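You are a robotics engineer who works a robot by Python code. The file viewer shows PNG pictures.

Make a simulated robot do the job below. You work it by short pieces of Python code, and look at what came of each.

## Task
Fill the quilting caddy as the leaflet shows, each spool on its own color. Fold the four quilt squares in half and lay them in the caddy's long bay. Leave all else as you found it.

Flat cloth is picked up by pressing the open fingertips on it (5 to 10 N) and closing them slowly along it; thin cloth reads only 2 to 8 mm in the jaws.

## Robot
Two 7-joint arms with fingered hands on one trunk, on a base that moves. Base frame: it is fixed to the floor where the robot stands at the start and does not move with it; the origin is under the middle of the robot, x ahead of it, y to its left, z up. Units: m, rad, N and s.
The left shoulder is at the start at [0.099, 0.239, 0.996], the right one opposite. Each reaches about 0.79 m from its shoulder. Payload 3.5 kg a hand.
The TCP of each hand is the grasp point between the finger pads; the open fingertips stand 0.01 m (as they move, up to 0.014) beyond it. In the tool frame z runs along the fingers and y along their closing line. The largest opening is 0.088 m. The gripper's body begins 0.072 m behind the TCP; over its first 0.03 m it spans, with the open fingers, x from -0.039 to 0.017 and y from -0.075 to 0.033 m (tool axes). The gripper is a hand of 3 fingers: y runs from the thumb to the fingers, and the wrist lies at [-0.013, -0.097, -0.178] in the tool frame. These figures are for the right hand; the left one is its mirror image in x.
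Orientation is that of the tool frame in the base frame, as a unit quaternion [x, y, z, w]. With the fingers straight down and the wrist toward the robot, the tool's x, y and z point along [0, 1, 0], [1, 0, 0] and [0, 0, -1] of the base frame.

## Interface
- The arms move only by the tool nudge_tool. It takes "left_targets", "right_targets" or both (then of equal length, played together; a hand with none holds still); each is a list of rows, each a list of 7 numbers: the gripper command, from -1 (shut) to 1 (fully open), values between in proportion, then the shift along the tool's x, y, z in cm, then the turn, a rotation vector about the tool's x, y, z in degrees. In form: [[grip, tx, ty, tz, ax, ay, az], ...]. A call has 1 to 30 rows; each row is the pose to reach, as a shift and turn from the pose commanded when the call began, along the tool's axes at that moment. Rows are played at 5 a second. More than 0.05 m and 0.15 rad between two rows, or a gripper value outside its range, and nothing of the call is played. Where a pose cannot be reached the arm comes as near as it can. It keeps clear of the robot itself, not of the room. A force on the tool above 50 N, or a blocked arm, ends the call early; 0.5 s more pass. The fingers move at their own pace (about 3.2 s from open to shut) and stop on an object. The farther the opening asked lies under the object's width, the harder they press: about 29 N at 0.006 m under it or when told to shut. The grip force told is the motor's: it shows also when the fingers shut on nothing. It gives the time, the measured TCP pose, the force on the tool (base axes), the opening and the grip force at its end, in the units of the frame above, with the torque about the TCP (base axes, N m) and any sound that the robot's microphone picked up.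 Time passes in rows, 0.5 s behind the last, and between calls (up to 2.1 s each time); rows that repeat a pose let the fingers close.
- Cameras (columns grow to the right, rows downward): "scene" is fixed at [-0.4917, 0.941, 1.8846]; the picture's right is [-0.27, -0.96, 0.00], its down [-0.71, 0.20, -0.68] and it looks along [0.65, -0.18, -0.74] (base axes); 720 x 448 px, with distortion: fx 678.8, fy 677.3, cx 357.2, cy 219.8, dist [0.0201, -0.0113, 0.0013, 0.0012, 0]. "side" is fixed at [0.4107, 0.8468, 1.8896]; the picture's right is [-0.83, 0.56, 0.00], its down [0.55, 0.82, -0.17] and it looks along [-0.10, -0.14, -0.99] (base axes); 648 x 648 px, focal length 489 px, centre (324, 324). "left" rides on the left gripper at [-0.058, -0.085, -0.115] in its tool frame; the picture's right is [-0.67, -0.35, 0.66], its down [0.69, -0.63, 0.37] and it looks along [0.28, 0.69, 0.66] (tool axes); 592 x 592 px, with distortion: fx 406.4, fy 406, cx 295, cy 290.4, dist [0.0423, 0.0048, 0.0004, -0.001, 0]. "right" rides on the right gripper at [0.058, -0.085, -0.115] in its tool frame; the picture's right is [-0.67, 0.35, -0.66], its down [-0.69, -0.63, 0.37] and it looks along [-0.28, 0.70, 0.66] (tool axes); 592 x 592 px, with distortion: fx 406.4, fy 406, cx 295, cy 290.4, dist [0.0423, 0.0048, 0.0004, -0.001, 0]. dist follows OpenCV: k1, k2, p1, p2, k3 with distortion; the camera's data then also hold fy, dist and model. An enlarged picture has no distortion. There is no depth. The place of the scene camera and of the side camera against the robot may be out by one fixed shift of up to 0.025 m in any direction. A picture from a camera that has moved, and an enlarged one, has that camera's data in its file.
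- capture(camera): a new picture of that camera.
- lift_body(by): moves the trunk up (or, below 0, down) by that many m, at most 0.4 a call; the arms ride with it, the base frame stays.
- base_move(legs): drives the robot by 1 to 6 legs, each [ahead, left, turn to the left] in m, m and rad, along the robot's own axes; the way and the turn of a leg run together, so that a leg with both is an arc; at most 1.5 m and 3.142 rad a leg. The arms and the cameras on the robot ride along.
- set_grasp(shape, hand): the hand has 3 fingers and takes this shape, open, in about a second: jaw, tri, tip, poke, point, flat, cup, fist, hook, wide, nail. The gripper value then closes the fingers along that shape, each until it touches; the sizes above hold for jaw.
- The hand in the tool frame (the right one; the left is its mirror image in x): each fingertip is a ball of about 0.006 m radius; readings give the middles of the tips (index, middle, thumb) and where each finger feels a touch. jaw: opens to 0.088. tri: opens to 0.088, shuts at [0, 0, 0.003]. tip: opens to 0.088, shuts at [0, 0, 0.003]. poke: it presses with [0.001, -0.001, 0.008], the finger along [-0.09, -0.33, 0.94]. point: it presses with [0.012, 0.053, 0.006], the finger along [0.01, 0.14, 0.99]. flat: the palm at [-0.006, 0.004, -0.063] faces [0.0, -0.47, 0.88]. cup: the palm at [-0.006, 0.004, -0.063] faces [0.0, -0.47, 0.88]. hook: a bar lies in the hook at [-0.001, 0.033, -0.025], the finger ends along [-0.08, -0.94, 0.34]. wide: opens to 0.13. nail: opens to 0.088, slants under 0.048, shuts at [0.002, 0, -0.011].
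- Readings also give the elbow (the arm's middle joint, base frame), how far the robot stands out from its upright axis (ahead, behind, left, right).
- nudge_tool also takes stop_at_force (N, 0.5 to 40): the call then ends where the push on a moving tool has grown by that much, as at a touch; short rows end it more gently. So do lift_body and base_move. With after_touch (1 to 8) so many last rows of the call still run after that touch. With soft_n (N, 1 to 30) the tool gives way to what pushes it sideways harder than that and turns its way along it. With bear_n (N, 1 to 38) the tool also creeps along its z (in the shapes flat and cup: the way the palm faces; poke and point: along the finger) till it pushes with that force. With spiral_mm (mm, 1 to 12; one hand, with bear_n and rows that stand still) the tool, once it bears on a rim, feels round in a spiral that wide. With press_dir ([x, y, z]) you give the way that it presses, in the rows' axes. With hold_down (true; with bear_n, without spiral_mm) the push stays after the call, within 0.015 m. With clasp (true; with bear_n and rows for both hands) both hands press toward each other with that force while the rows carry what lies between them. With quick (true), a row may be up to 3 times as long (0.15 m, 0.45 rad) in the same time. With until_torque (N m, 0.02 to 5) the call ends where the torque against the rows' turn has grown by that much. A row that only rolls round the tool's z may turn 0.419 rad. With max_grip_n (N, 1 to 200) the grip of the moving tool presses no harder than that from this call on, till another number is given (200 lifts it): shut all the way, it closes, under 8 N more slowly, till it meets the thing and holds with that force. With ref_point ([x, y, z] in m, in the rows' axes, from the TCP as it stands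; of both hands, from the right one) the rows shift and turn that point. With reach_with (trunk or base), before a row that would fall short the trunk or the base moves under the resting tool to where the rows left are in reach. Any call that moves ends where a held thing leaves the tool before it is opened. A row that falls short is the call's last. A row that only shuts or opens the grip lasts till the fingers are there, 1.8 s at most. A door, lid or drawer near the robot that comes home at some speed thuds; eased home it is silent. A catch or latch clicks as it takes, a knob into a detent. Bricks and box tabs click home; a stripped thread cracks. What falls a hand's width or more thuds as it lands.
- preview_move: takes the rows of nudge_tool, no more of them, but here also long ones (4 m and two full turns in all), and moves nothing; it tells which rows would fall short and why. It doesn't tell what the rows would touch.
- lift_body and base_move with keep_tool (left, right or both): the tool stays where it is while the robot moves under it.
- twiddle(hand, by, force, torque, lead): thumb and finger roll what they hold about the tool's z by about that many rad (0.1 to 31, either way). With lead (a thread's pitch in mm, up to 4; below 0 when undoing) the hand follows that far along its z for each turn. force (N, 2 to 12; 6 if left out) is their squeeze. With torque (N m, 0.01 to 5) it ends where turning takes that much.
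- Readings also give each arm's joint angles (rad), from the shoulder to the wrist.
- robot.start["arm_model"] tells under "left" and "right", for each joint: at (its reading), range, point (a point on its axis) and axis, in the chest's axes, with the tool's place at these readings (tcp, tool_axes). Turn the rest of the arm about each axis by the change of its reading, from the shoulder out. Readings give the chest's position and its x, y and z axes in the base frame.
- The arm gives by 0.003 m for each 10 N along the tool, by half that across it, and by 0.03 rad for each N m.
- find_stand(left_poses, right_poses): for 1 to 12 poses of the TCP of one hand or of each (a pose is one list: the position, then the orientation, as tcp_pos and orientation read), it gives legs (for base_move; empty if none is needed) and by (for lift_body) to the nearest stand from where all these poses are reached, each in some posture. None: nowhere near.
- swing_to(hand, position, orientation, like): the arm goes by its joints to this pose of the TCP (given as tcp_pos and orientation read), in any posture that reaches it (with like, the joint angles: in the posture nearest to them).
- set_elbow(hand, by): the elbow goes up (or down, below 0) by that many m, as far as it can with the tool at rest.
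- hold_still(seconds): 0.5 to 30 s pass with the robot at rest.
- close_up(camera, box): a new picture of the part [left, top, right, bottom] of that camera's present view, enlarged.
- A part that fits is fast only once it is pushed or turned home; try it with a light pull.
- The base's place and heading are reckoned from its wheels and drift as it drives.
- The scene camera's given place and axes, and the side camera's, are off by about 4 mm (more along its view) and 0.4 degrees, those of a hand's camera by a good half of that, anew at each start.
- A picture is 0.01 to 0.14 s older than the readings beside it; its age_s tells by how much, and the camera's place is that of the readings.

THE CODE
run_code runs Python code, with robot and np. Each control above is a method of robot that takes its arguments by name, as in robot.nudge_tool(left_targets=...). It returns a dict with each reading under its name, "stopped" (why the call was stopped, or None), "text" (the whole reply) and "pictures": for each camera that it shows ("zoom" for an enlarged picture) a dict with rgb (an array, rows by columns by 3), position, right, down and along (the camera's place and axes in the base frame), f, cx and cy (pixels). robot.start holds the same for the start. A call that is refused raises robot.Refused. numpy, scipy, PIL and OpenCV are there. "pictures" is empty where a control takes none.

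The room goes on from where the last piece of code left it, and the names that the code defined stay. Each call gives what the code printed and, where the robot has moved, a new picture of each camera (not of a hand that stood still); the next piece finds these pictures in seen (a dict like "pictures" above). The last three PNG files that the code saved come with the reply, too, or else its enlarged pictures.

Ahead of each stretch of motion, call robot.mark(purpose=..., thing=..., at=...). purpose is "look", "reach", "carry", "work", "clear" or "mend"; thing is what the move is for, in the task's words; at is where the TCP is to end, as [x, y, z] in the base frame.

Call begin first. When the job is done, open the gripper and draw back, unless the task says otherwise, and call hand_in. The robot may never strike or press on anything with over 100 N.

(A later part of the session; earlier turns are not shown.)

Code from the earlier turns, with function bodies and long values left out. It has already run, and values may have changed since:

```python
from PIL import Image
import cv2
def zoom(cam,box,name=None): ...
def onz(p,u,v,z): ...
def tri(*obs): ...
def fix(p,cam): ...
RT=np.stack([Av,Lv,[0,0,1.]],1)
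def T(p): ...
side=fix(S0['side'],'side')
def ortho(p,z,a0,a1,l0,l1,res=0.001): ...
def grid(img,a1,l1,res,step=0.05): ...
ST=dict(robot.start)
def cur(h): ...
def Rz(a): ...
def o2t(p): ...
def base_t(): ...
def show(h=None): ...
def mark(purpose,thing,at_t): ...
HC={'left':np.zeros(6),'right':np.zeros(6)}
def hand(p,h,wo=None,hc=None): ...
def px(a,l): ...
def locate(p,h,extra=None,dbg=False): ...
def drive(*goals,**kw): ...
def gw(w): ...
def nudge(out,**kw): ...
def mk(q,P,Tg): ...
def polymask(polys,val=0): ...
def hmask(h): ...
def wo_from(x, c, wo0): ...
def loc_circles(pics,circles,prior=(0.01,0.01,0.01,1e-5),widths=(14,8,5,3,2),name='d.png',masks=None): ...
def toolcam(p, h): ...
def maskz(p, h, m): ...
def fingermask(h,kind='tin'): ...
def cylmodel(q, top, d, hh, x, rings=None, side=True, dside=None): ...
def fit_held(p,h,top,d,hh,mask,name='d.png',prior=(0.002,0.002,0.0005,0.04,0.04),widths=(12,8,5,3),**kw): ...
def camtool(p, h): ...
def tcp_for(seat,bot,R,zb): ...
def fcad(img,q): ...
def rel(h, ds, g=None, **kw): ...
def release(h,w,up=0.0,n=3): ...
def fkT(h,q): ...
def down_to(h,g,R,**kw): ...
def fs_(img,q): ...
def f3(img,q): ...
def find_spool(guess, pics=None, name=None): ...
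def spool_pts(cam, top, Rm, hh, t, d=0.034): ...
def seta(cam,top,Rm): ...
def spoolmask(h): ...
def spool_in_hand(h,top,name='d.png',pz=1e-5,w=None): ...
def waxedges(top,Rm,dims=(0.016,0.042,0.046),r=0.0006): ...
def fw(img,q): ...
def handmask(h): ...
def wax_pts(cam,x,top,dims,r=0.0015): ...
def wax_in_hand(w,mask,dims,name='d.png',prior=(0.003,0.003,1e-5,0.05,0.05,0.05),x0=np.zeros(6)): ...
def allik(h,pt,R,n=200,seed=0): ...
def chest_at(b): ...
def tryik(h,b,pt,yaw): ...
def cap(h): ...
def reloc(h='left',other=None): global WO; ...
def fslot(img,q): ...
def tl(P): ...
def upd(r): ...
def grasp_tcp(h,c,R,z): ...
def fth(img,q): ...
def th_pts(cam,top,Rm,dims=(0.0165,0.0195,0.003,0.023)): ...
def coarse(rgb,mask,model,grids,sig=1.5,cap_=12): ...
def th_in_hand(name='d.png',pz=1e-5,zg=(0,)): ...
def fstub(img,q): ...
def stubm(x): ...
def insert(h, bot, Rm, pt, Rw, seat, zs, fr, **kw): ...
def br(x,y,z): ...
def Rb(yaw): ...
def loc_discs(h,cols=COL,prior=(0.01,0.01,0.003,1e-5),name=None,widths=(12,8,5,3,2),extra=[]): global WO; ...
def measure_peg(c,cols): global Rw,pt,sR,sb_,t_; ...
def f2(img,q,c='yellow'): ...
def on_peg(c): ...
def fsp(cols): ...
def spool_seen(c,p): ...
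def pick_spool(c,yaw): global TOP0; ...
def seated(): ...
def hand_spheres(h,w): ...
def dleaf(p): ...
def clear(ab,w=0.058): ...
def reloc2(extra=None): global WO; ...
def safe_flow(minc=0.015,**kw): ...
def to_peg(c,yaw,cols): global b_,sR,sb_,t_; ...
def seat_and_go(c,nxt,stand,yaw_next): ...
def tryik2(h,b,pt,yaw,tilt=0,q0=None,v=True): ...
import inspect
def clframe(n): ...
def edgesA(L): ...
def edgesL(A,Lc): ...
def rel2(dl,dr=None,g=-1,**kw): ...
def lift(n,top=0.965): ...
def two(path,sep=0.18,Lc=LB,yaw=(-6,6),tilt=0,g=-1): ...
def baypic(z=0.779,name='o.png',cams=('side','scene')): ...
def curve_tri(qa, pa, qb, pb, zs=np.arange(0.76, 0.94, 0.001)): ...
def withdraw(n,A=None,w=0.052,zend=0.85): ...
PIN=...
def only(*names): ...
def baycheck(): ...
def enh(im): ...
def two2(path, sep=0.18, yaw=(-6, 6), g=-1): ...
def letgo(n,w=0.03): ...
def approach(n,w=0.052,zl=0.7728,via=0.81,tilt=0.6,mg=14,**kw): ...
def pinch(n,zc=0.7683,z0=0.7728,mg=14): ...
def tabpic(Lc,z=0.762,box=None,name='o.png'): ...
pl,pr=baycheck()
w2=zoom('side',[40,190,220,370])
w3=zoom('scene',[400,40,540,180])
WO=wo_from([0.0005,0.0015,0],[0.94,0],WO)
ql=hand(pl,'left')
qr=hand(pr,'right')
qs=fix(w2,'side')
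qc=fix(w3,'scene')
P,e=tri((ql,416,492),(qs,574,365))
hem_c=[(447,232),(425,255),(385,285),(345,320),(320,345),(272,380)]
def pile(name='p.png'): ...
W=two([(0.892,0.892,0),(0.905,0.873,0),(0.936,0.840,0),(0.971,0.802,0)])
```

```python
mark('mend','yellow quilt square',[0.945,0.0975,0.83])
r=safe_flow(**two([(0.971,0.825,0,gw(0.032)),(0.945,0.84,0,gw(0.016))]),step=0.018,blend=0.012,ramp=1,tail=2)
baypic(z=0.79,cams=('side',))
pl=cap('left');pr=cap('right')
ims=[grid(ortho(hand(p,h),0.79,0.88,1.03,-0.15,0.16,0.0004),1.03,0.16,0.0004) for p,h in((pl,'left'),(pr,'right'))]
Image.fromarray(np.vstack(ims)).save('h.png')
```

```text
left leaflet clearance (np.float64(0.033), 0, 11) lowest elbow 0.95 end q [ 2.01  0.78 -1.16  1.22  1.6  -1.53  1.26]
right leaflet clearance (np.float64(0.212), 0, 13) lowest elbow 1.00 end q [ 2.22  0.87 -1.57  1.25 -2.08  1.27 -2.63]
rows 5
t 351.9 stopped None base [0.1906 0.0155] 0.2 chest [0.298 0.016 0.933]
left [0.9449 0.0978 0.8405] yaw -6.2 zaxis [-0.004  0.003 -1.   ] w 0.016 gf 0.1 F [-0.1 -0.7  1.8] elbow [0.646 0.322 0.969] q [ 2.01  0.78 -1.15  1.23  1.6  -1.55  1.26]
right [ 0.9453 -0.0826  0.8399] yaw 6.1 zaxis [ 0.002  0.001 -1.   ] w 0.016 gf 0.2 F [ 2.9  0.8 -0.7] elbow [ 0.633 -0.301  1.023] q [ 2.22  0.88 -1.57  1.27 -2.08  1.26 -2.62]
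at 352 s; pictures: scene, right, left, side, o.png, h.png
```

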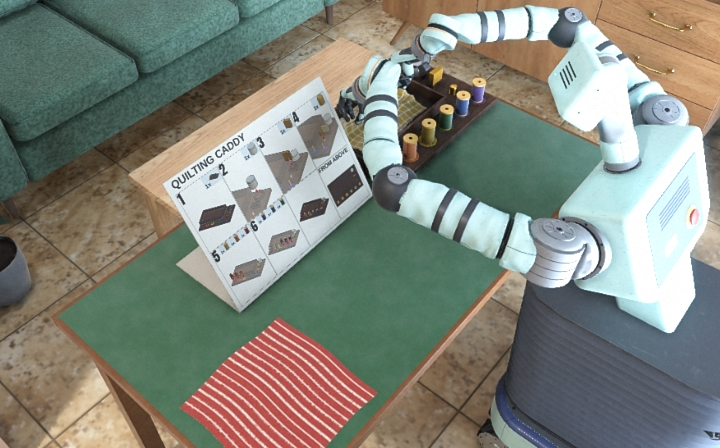

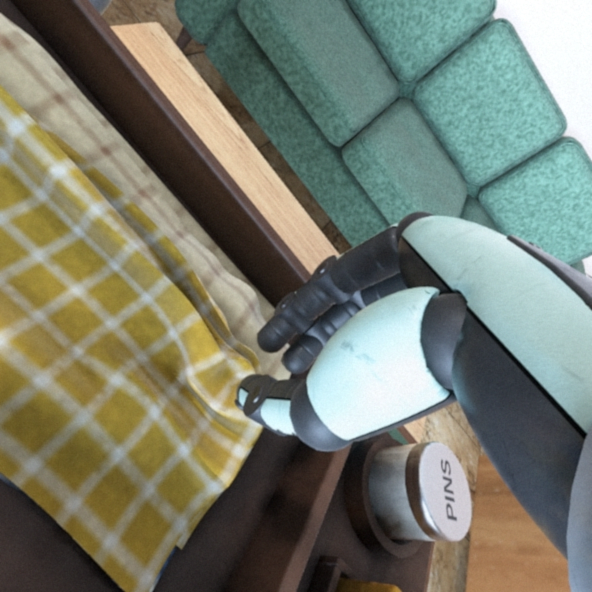

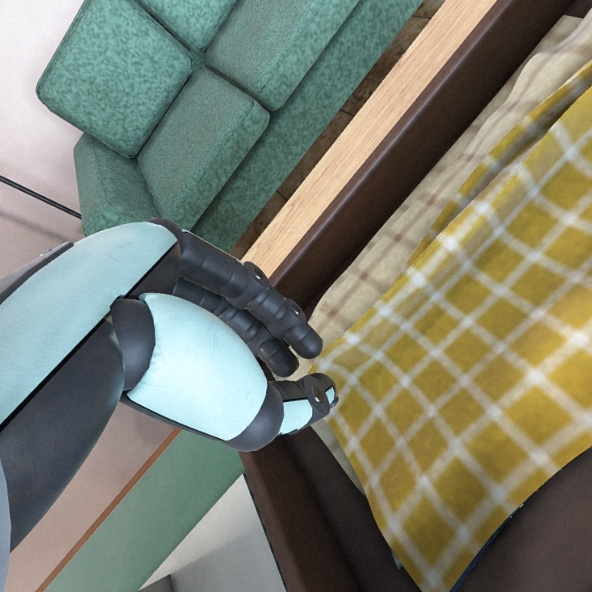

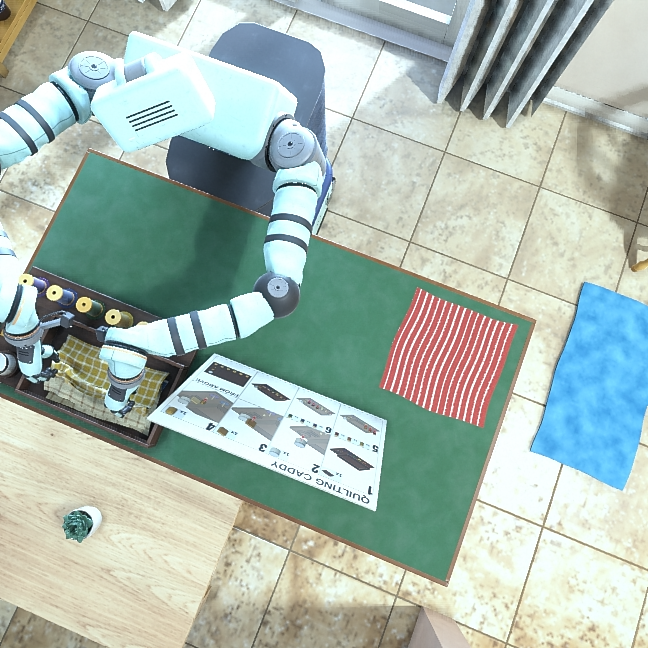

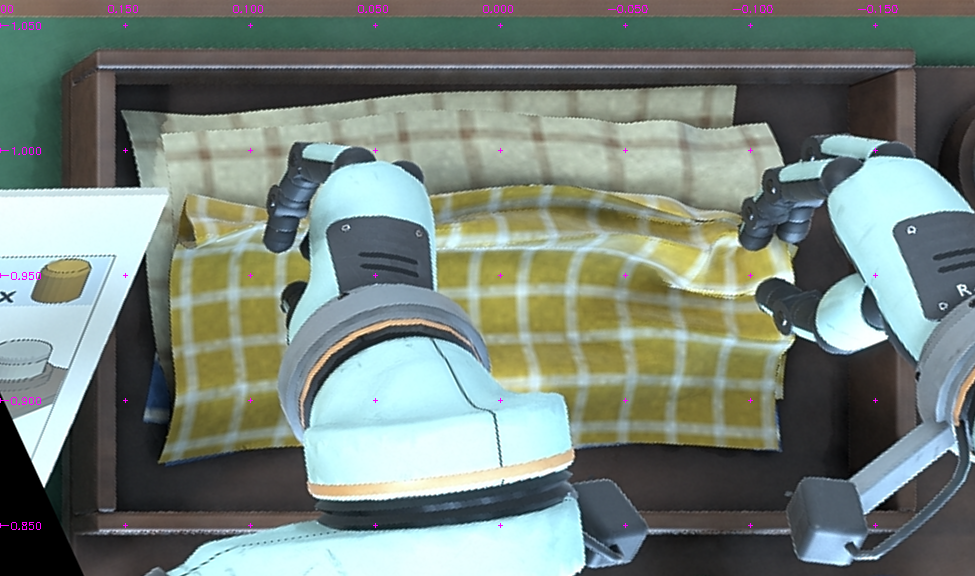

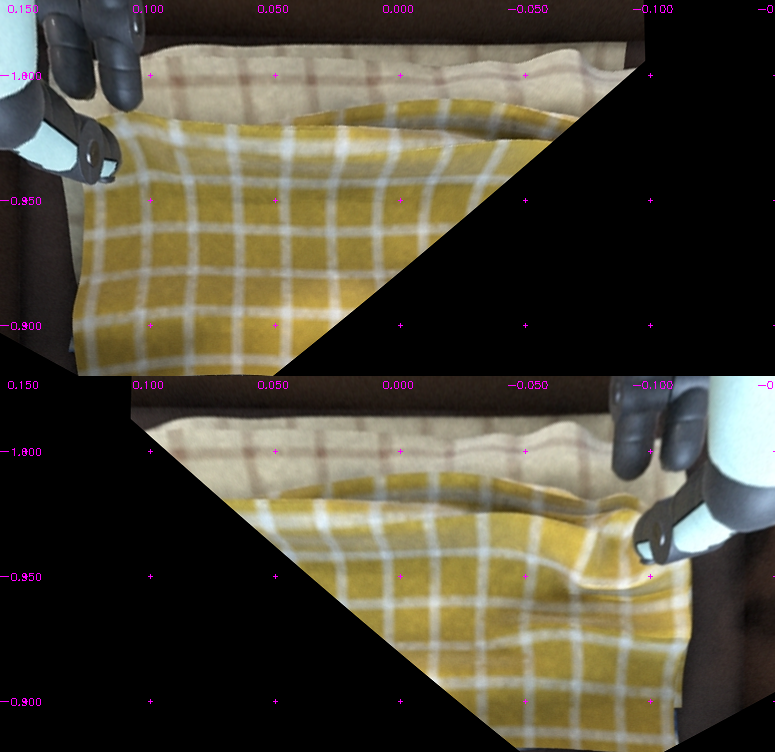

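```python
mark('work','yellow quilt square',[0.961,0.092,0.796])
pl_=o2t(cur('left')[0]);pr_=o2t(cur('right')[0])
seq=[(0.939,0.822,0.016),(0.936,0.805,0.016),(0.936,0.796,0.016)]+[(0.936+0.0025*k,0.796,0.016+0.005*k) for k in range(1,11)]+[(0.961,0.796,0.066),(0.962,0.808,0.066),(0.962,0.83,0.066),(0.960,0.85,0.066)]
dl=[np.array([a,0.092,z])-pl_ for a,z,w in seq];dr=[np.array([a+0.002,-0.0826,z+0.001])-pr_ for a,z,w in seq]
r=rel2(dl,dr,g=[gw(w) for a,z,w in seq])
baypic(z=0.79,cams=('side',))
pl=cap('left');pr=cap('right')
ims=[grid(ortho(hand(p,h),0.79,0.88,1.03,-0.15,0.16,0.0004),1.03,0.16,0.0004) for p,h in((pl,'left'),(pr,'right'))]
Image.fromarray(np.vstack(ims)).save('h.png')
```

```text
t 355.8 stopped None base [0.1906 0.0155] 0.2 chest [0.297 0.016 0.933]
left [0.9601 0.0925 0.8499] yaw -6.3 zaxis [-0.004  0.003 -1.   ] w 0.0644 gf 0.1 F [-2.9  0.2 -0.2] elbow [0.65  0.302 0.975] q [ 2.05  0.73 -1.16  1.1   1.61 -1.53  1.19]
right [ 0.9612 -0.082   0.8511] yaw 6.1 zaxis [ 0.  0. -1.] w 0.0686 gf 0.1 F [2.3 1.7 0.2] elbow [ 0.637 -0.286  1.024] q [ 2.24  0.83 -1.57  1.14 -2.04  1.27 -2.71]
{'left_fingertips': [[-0.0059, 0.038, 0.0036], [0.0094, 0.0396, 0.003], [0.0005, -0.0398, 0.0018]], 'right_fingertips': [[0.0052, 0.0389, 0.0035], [-0.0089, 0.0388, 0.002], [0.0003, -0.0395, 0.0027]]}
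at 356 s; pictures: scene, right, left, side, o.png, h.png
```

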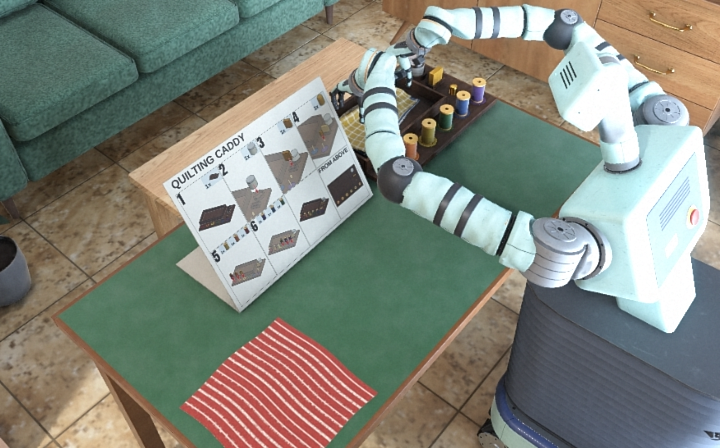

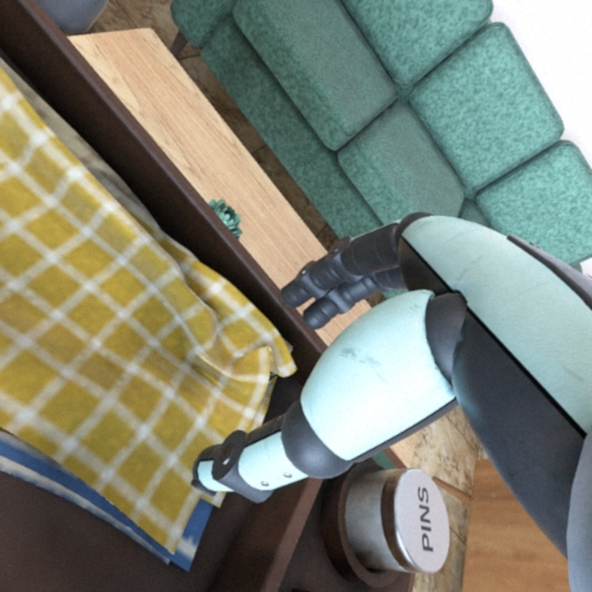

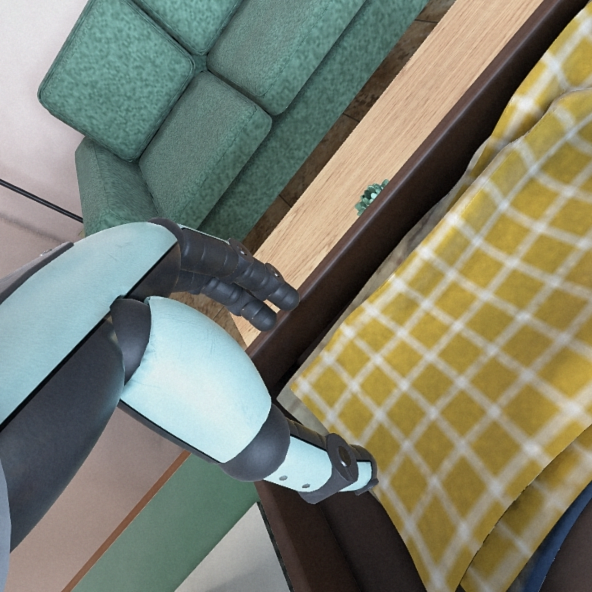

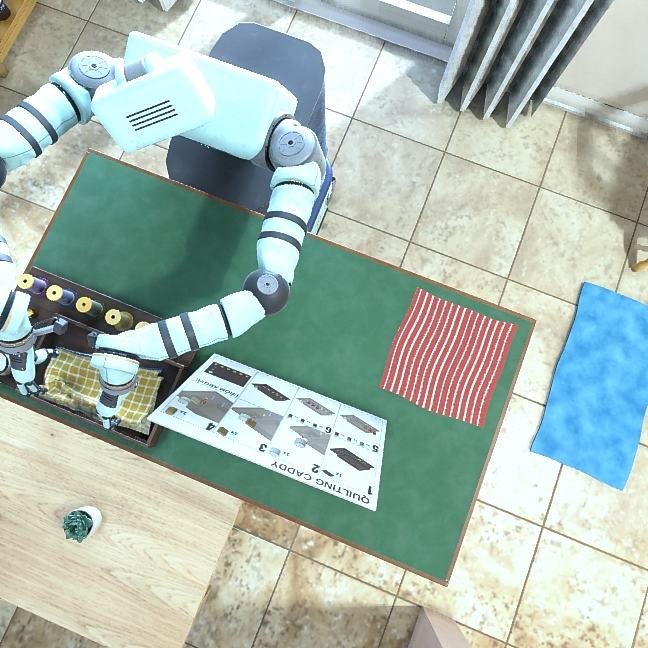

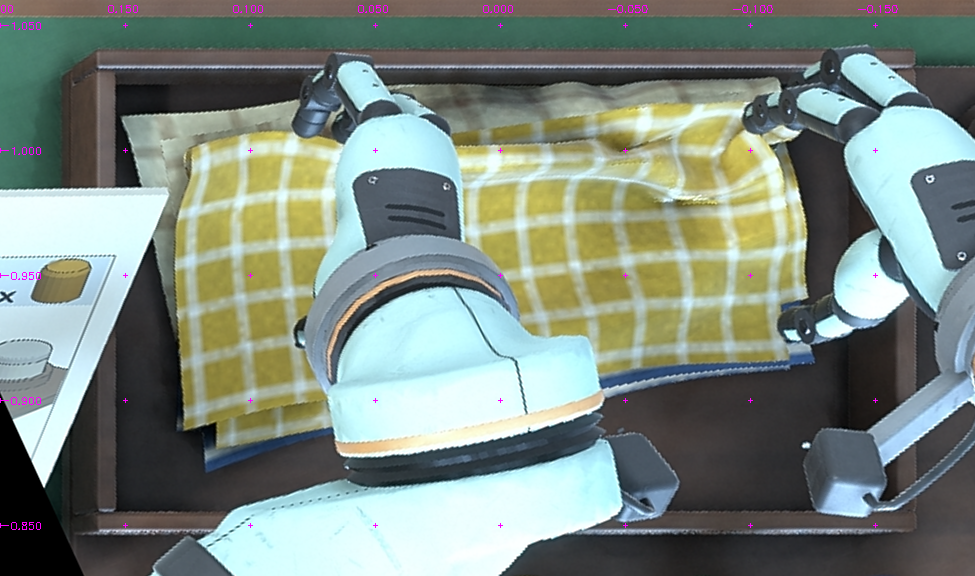

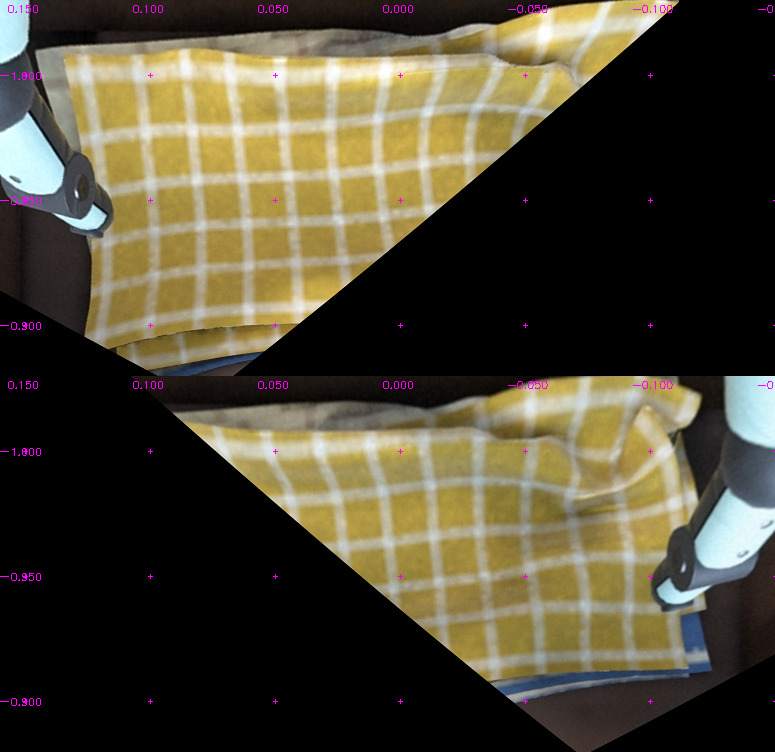

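```python
w=zoom('side',[20,335,120,435]);Image.fromarray(w['rgb']).save('s.png')
w=zoom('scene',[365,65,435,125]);Image.fromarray(w['rgb']).save('s2.png')
w=zoom('right',[90,170,340,420]);Image.fromarray(np.clip(w['rgb']*1.2,0,255).astype(np.uint8)).save('r.png')
```

```text
at 356 s; pictures: s.png, s2.png, r.png
```

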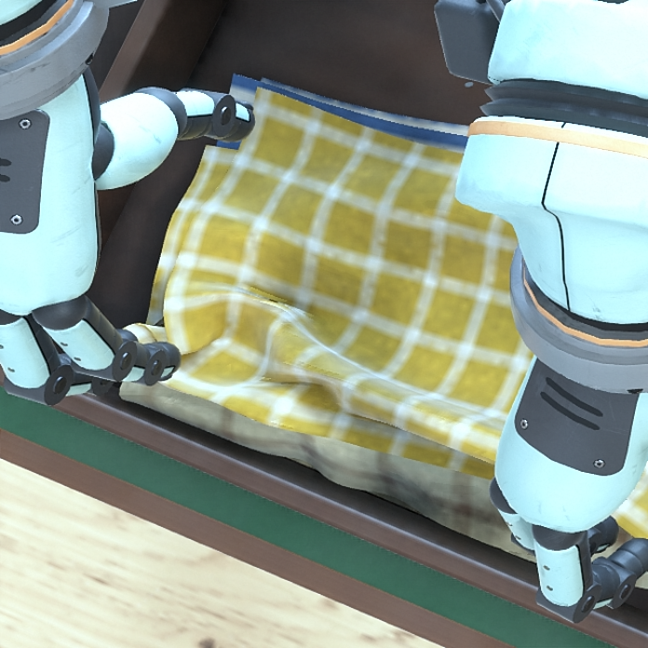

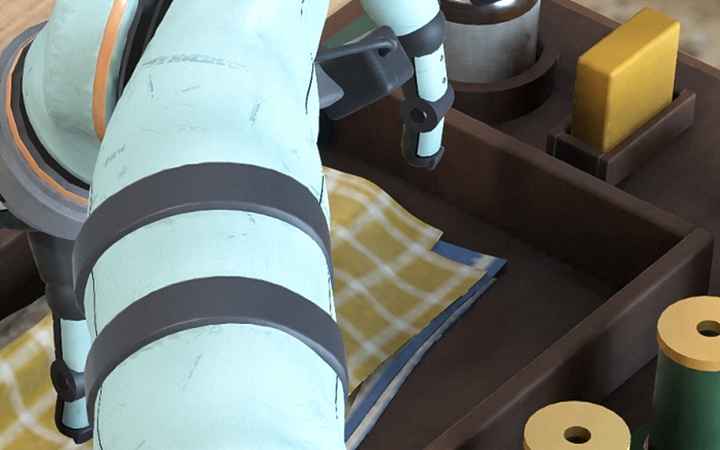

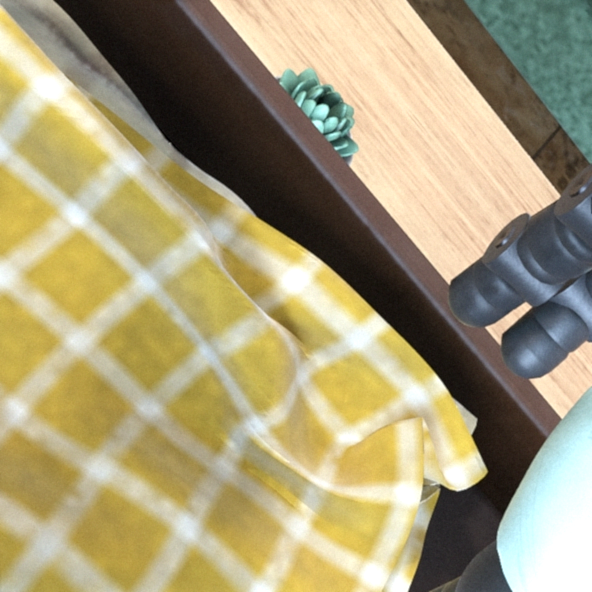

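```python
mark('mend','quilt squares',[0.922,-0.066,0.79])
pl_=o2t(cur('left')[0]);pr_=o2t(cur('right')[0])
seq=[(0.957,-0.080,0.838),(0.953,-0.078,0.822),(0.951,-0.077,0.808),(0.950,-0.076,0.798),(0.950,-0.076,0.792),(0.950,-0.076,0.7895),(0.950,-0.076,0.7895)]+[(0.950-0.0048*k,-0.076+0.0016*k,0.7895) for k in range(1,7)]+[(0.921,-0.0664,0.7895),(0.921,-0.0664,0.80),(0.920,-0.068,0.825),(0.915,-0.072,0.855),(0.905,-0.078,0.880)]
n=len(seq);dr=[np.array(s)-pr_ for s in seq];dl=[(np.array([0.90,0.105,0.885])-pl_)*min(1,(k+1)/5) for k in range(n)]
out={}
for h,ds,g in(('left',dl,gw(0.046)),('right',dr,gw(0.034))):
    p,R=cur(h);Rw=RT.T@Rz(WO[2])@R;out[h+'_targets']=[[g]+list(map(float,Rw.T@np.array(d)*100))+[0,0,0] for d in ds]
print(robot.preview_move(**out)['text'].split('\n')[0])
r=nudge(out);show()
baypic(z=0.79)
```

```text
every row is in reach
t 359.9 stopped None base [0.1906 0.0155] 0.2 chest [0.297 0.016 0.933]
left [0.8996 0.105  0.8845] yaw -6.2 zaxis [-0.004  0.003 -1.   ] w 0.046 gf 0.0 F [-1.3  0.8  2.5] elbow [0.632 0.351 0.997] q [ 2.08  0.91 -1.15  1.44  1.73 -1.68  1.42]
right [ 0.9052 -0.0782  0.8803] yaw 6.1 zaxis [ 0.002  0.001 -1.   ] w 0.0347 gf 0.1 F [2.1 1.9 1. ] elbow [ 0.615 -0.318  1.053] q [ 2.33  0.97 -1.59  1.44 -2.08  1.36 -2.57]
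at 360 s; pictures: scene, right, left, side, o.png
```

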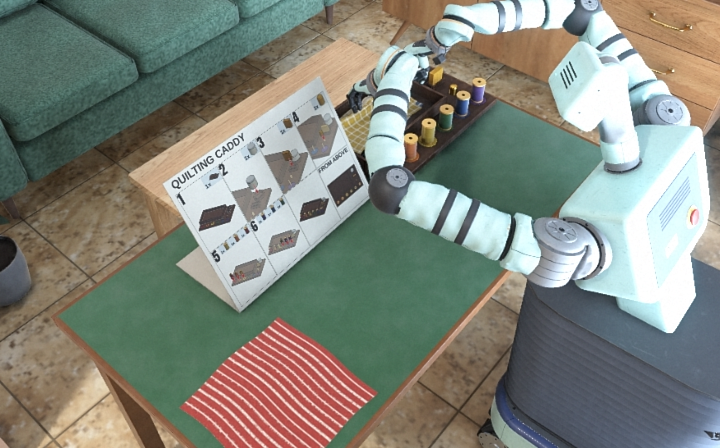

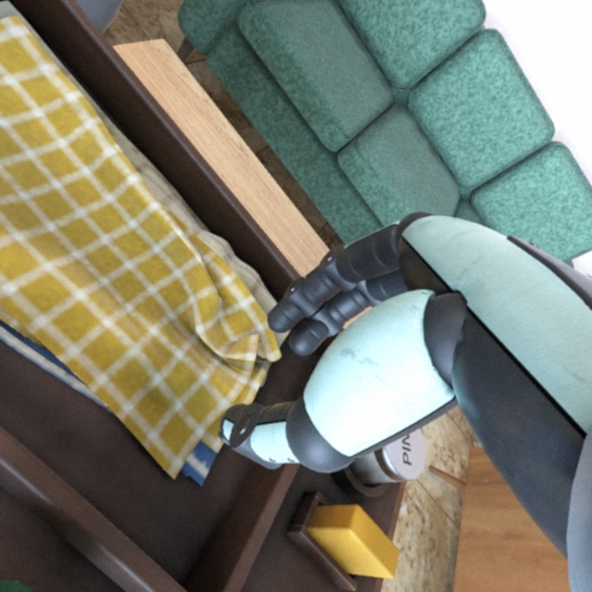

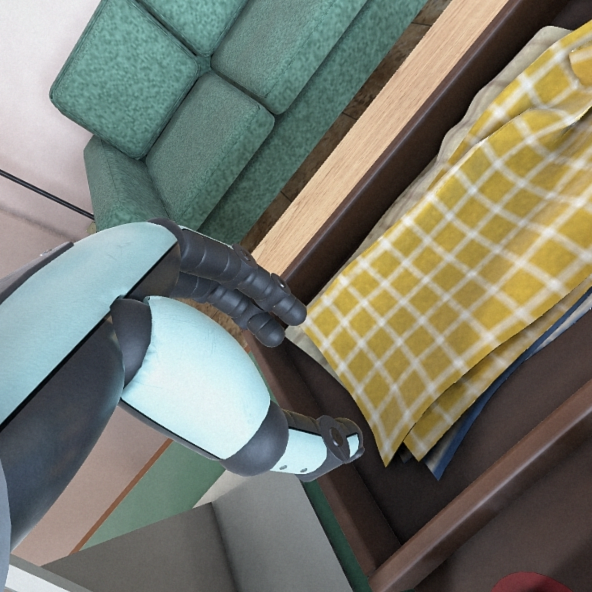

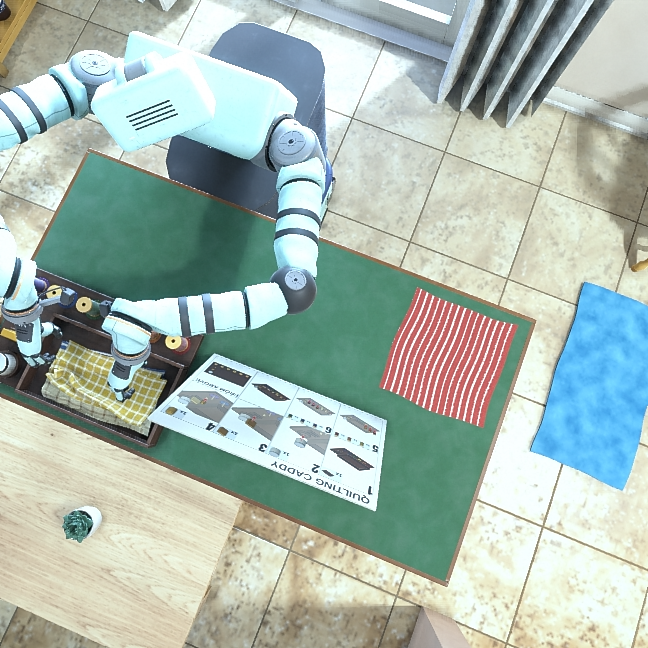

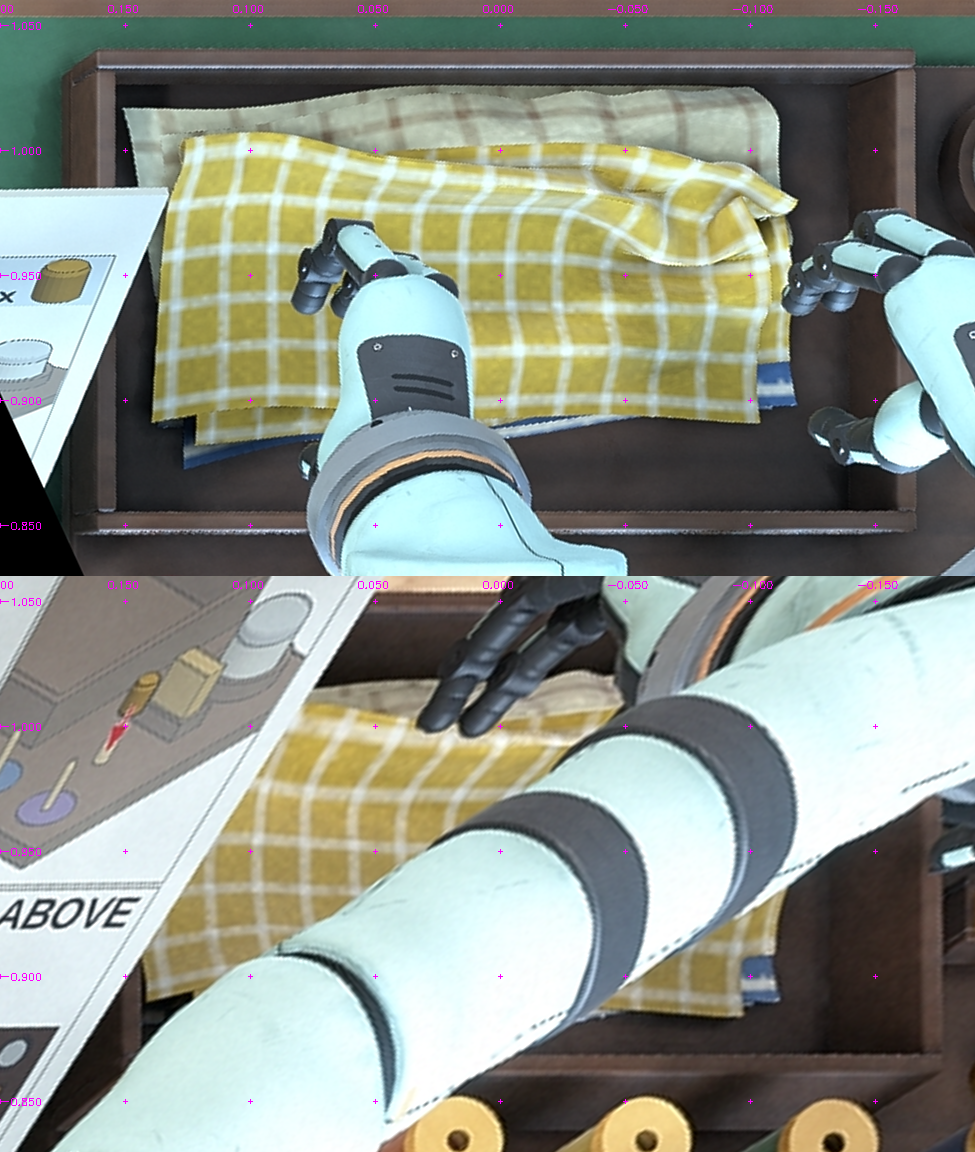

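```python
for uv in[(583,282),(647,305),(531,452),(622,490),(555,365)]:print(uv,T(onz(side,*uv,0.0)).round(3))
for uv in[(437,98),(470,112),(510,120),(540,95),(480,60)]:print('curtain',uv,T(onz(side,*uv,0.0)).round(3))
print(robot.start['stands out'],ST['stands out'])
o=ortho(side,0.7603,0.45,0.75,0.56,0.86,0.0004);Image.fromarray(grid(o,0.75,0.86,0.0004)).save('o.png');tabpic(0.707,name='o2.png')
```

```text
(583, 282) [-0.023  1.257  0.   ]
(647, 305) [-0.027  1.517  0.   ]
(531, 452) [0.679 1.265 0.   ]
(622, 490) [0.684 1.619 0.   ]
(555, 365) [0.334 1.252 0.   ]
curtain (437, 98) [-0.565  0.449  0.   ]
curtain (470, 112) [-0.556  0.6   -0.   ]
curtain (510, 120) [-0.584  0.768  0.   ]
curtain (540, 95) [-0.742  0.85  -0.   ]
curtain (480, 60) [-0.805  0.56   0.   ]
[0.53, 0.25, 0.64, 0.29] [0.77, 0.25, 0.4, 0.41]
at 360 s; pictures: o.png, o2.png
```

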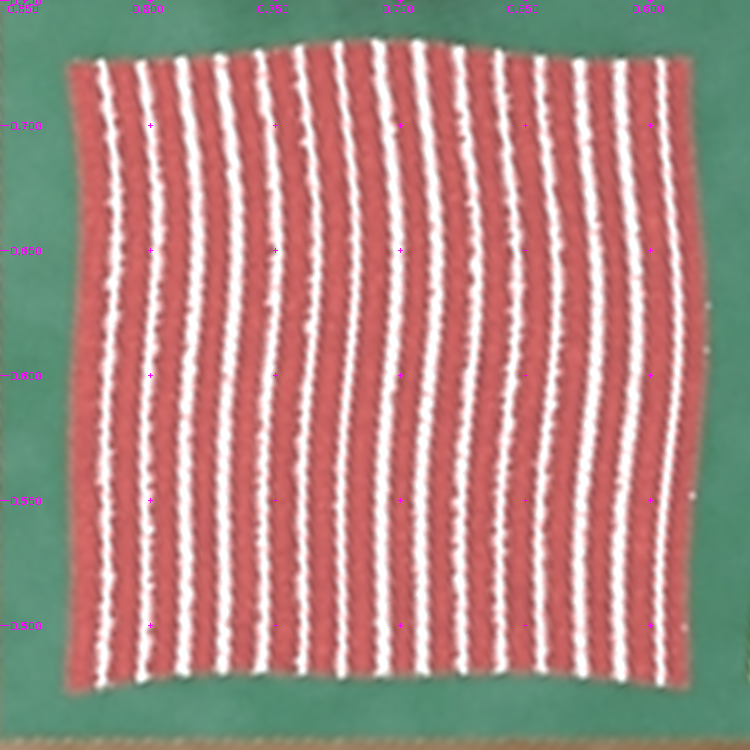

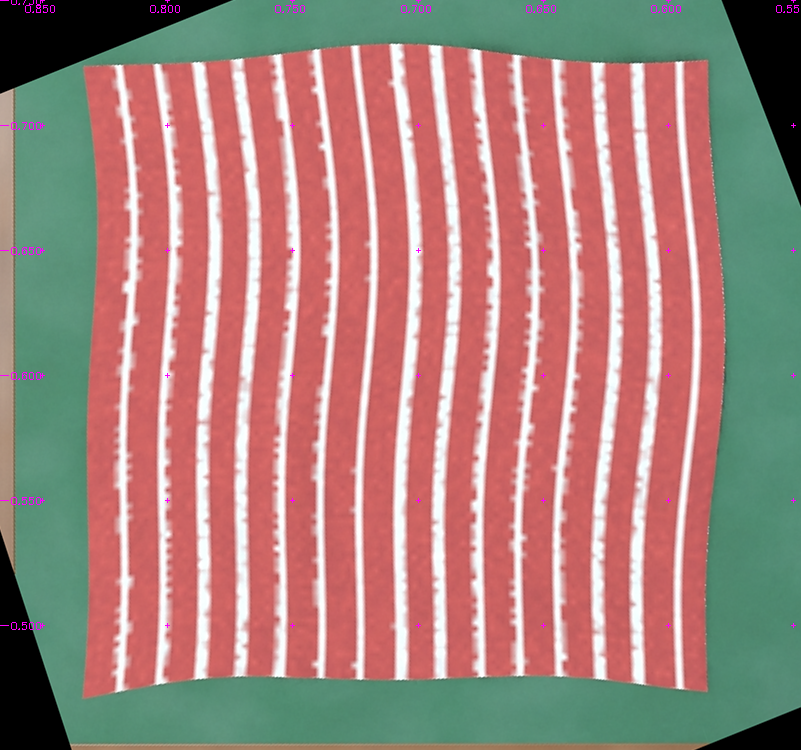

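```python
PIN['red']=((0.6005,0.795),(0.6008,0.615))
b=base_t();A=b[0]+0.518
mark('clear','yellow quilt square',[A,b[1]+0.09,0.85])
r=safe_flow(**two([(0.78,0.885,0.6,gw(0.033)),(A,0.85,0.6,gw(0.033))],Lc=b[1]),step=0.04,blend=0.04)
baypic(z=0.79,name='o.png')
mark('reach','red quilt square',[0.6005,0.795,0.7728])
r=drive((0.085,0.712,0))
reloc2(only('red'))
```

```text
left leaflet clearance (np.float64(0.066), 0, 10) lowest elbow 1.00 end q [ 2.13  1.18 -1.24  2.3   1.83 -1.83  2.1 ]
right leaflet clearance (np.float64(0.238), 0, 13) lowest elbow 1.05 end q [ 2.43  1.2  -1.59  2.3  -2.29  1.57 -2.02]
rows 8
t 362.5 stopped None base [0.1906 0.0155] 0.2 chest [0.296 0.016 0.933]
left [0.7087 0.1046 0.8493] yaw -6.3 zaxis [ 0.009 -0.004 -1.   ] w 0.0328 gf 0.0 F [-1.7  0.9  0.8] elbow [0.59  0.415 1.024] q [ 2.14  1.18 -1.25  2.3   1.84 -1.83  2.1 ]
right [ 0.7081 -0.0735  0.8505] yaw 5.8 zaxis [ 0.011 -0.002 -1.   ] w 0.0339 gf 0.1 F [ 1.5  1.  -0.7] elbow [ 0.57  -0.376  1.077] q [ 2.43  1.21 -1.58  2.3  -2.29  1.59 -2.02]
t 366.5 stopped None base [0.0887 0.7099] -0.94 chest [0.196 0.709 0.933]
left [0.6093 0.791  0.8497] yaw -7.2 zaxis [ 0.009 -0.005 -1.   ] w 0.0328 gf 0.0 F [-3.5 -0.   0.8] elbow [0.496 1.104 1.025] q [ 2.15  1.18 -1.25  2.3   1.84 -1.83  2.1 ]
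right [0.6063 0.6132 0.8498] yaw 4.8 zaxis [ 0.011 -0.003 -1.   ] w 0.0339 gf 0.1 F [ 0.3  2.9 -2.4] elbow [0.463 0.313 1.077] q [ 2.43  1.21 -1.58  2.3  -2.3   1.59 -2.02]
left corr 0.92 n 10182 at [0.653 0.701] shift vs WO mm [ -8.4 -11.2] dth deg 0.81
right corr 0.91 n 9634 at [0.66 0.68] shift vs WO mm [ -8.3 -11.6] dth deg 1.09
WO [ 0.0239 -0.0111  0.0698] [ 0.0804  0.6902 -0.0016]
at 366 s; pictures: scene, right, left, side, o.png
```

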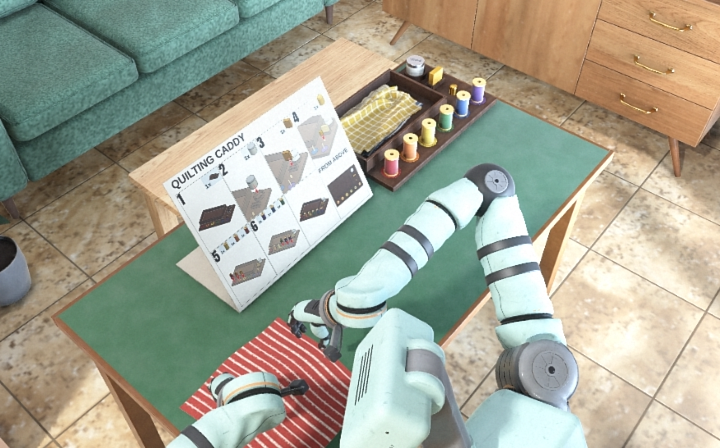

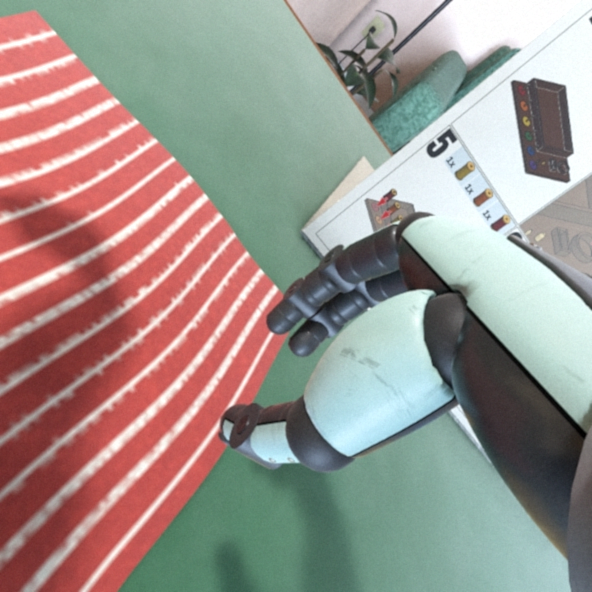

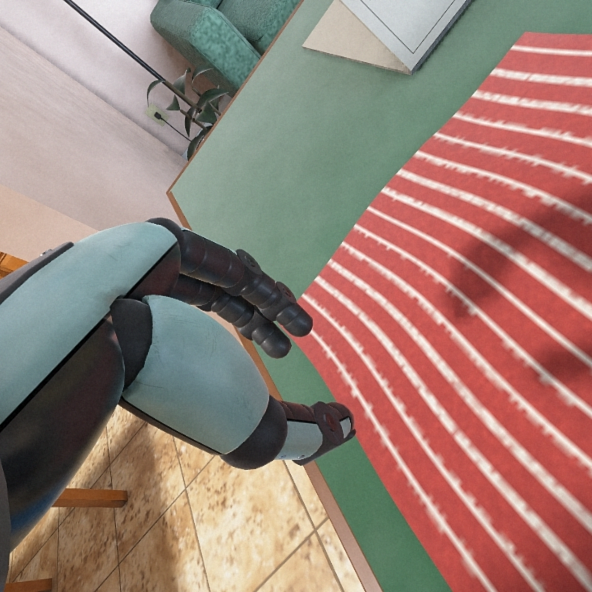

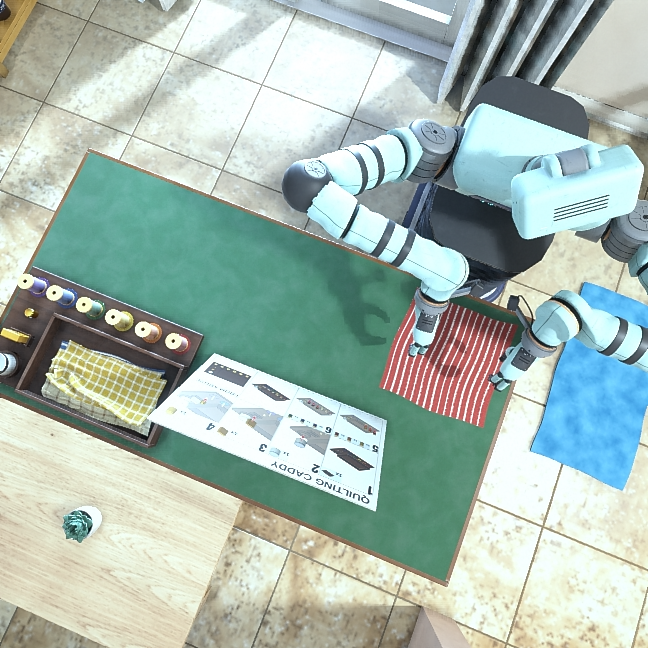

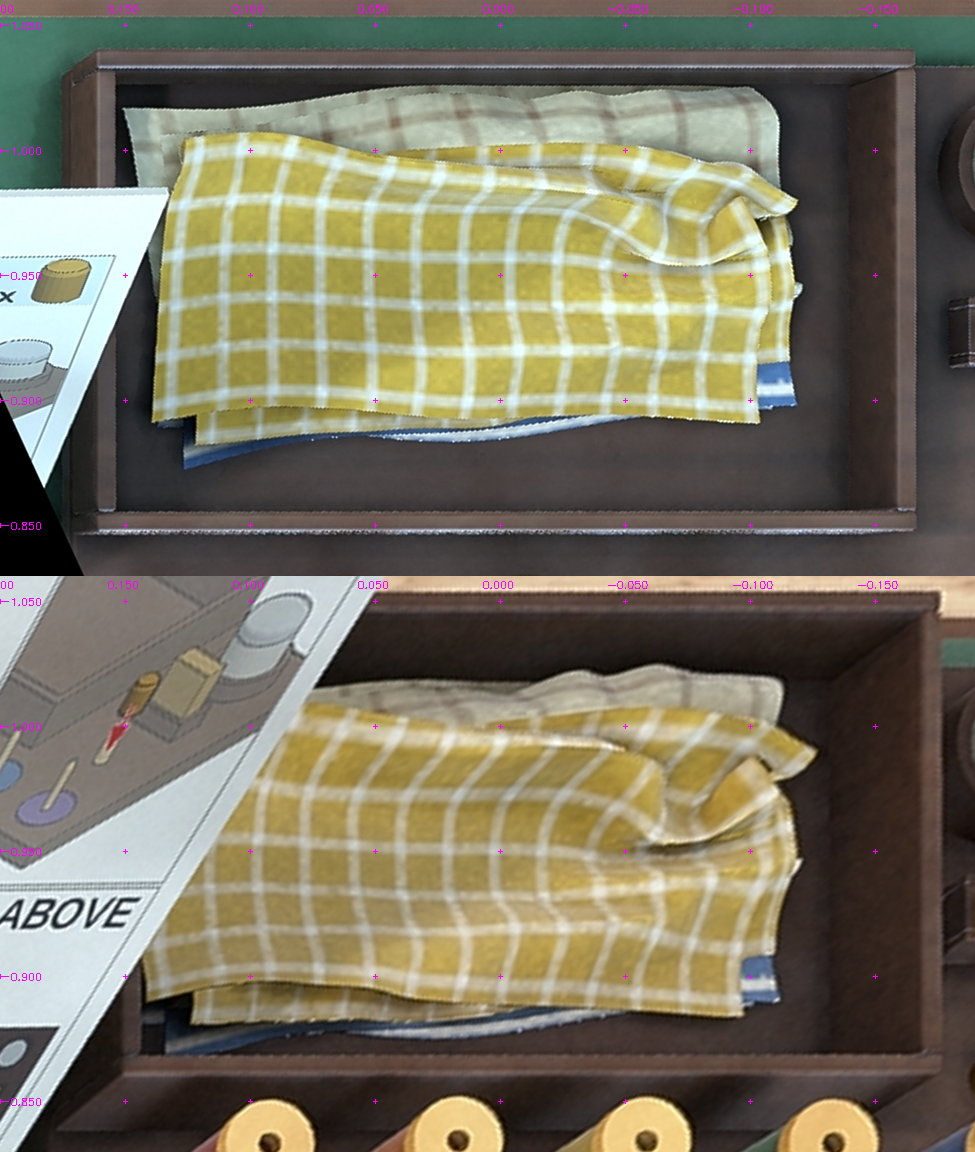

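```python
ims=[grid(ortho(hand(cap(h),h),0.7603,0.52,0.76,0.56,0.86,0.0005),0.76,0.86,0.0005) for h in('left','right')]+[grid(ortho(side,0.7603,0.52,0.76,0.56,0.86,0.0005),0.76,0.86,0.0005)]
Image.fromarray(np.hstack(ims)).save('h.png');show()
```

```text
t 366.5 stopped None base [0.0804 0.6902] -0.09 chest [0.187 0.691 0.933]
left [0.5998 0.779  0.8497] yaw -6.3 zaxis [ 0.009 -0.004 -1.   ] w 0.0328 gf 0.0 F [-3.5 -0.   0.8] elbow [0.482 1.09  1.025] q [ 2.15  1.18 -1.25  2.3   1.84 -1.83  2.1 ]
right [0.5993 0.6012 0.8498] yaw 5.7 zaxis [ 0.011 -0.002 -1.   ] w 0.0339 gf 0.1 F [ 0.3  2.9 -2.4] elbow [0.461 0.299 1.077] q [ 2.43  1.21 -1.58  2.3  -2.3   1.59 -2.02]
at 366 s; pictures: h.png
```

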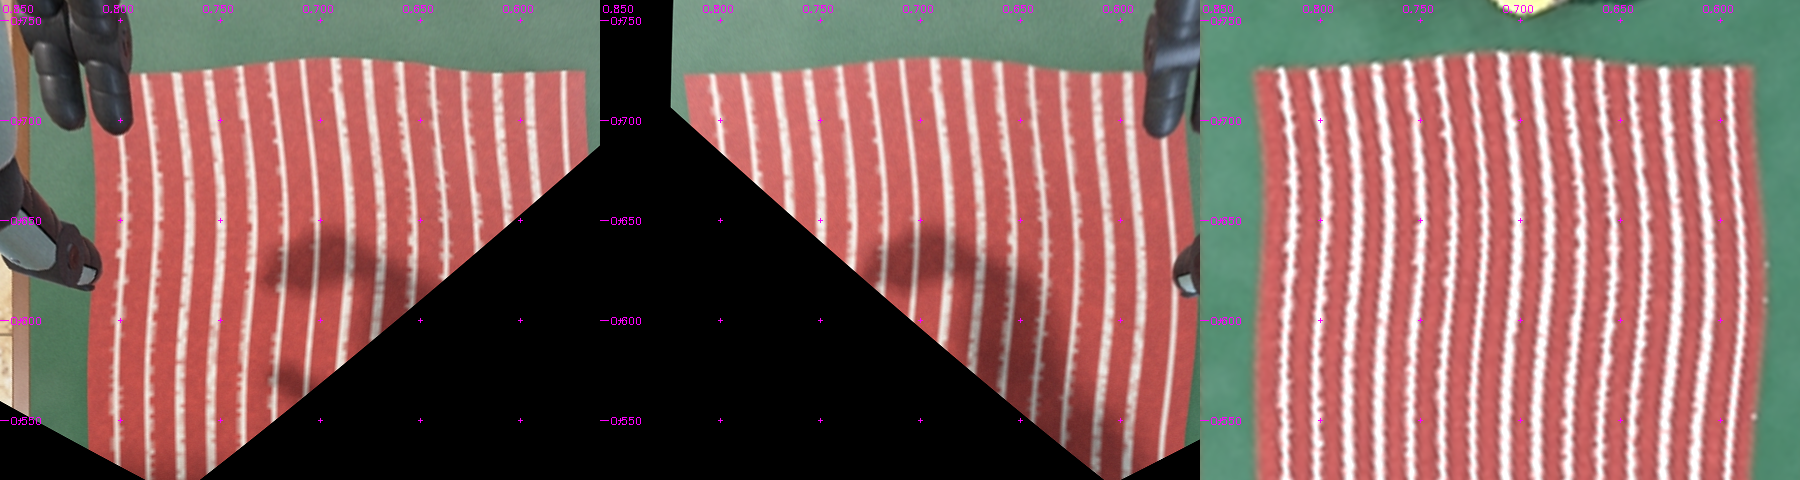

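```python
WO=wo_from([0.002,0.016,0],[0.66,0.69],WO)
src=inspect.getsource(locate).replace('def locate(','def locate_near(').replace('range(-15,16,3)','range(-3,4,3)').replace('(-4,-2,0,2,4)','(-1,0,1)');exec(src)
def reloc_near(extra):
    global WO
    ps={h:cap(h) for h in HC};ws={h:locate_near(ps[h],h,extra) for h in HC}
    o={h:ps[h]['position']+0.15*np.array(ps[h]['along'])*[1,1,0] for h in HC};wv={h:Rz(ws[h][2])@o[h]+[ws[h][0],ws[h][1],0] for h in HC}
    a=o['left']-o['right'];b=wv['left']-wv['right'];th=(ws['left'][2]+ws['right'][2])/2;t=(wv['left']+wv['right'])/2-Rz(th)@(o['left']+o['right'])/2;WO=np.array([t[0],t[1],th]);print('WO',WO,base_t())
reloc_near(only('red'));show()
ims=[grid(ortho(hand(cap(h),h),0.7603,0.52,0.76,0.56,0.86,0.0005),0.76,0.86,0.0005) for h in('left','right')]+[grid(ortho(side,0.7603,0.52,0.76,0.56,0.86,0.0005),0.76,0.86,0.0005)]
Image.fromarray(np.hstack(ims)).save('h.png')
```

```text
left corr 0.98 n 10321 at [0.655 0.713] shift vs WO mm [-0.8 -0. ] dth deg 0.01
right corr 0.98 n 9662 at [0.659 0.695] shift vs WO mm [-1.1 -0.4] dth deg 0.09
WO [0.0168 0.0025 0.0707] [ 0.0815  0.7055 -0.0008]
t 366.5 stopped None base [0.0815 0.7055] -0.04 chest [0.188 0.707 0.933]
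left [0.6008 0.7948 0.8497] yaw -6.3 zaxis [ 0.009 -0.004 -1.   ] w 0.0328 gf 0.0 F [-3.5 -0.   0.8] elbow [0.483 1.106 1.025] q [ 2.15  1.18 -1.25  2.3   1.84 -1.83  2.1 ]
right [0.6005 0.6169 0.8498] yaw 5.7 zaxis [ 0.011 -0.002 -1.   ] w 0.0339 gf 0.1 F [ 0.3  2.9 -2.4] elbow [0.462 0.314 1.077] q [ 2.43  1.21 -1.58  2.3  -2.3   1.59 -2.02]
at 366 s; pictures: h.png
```

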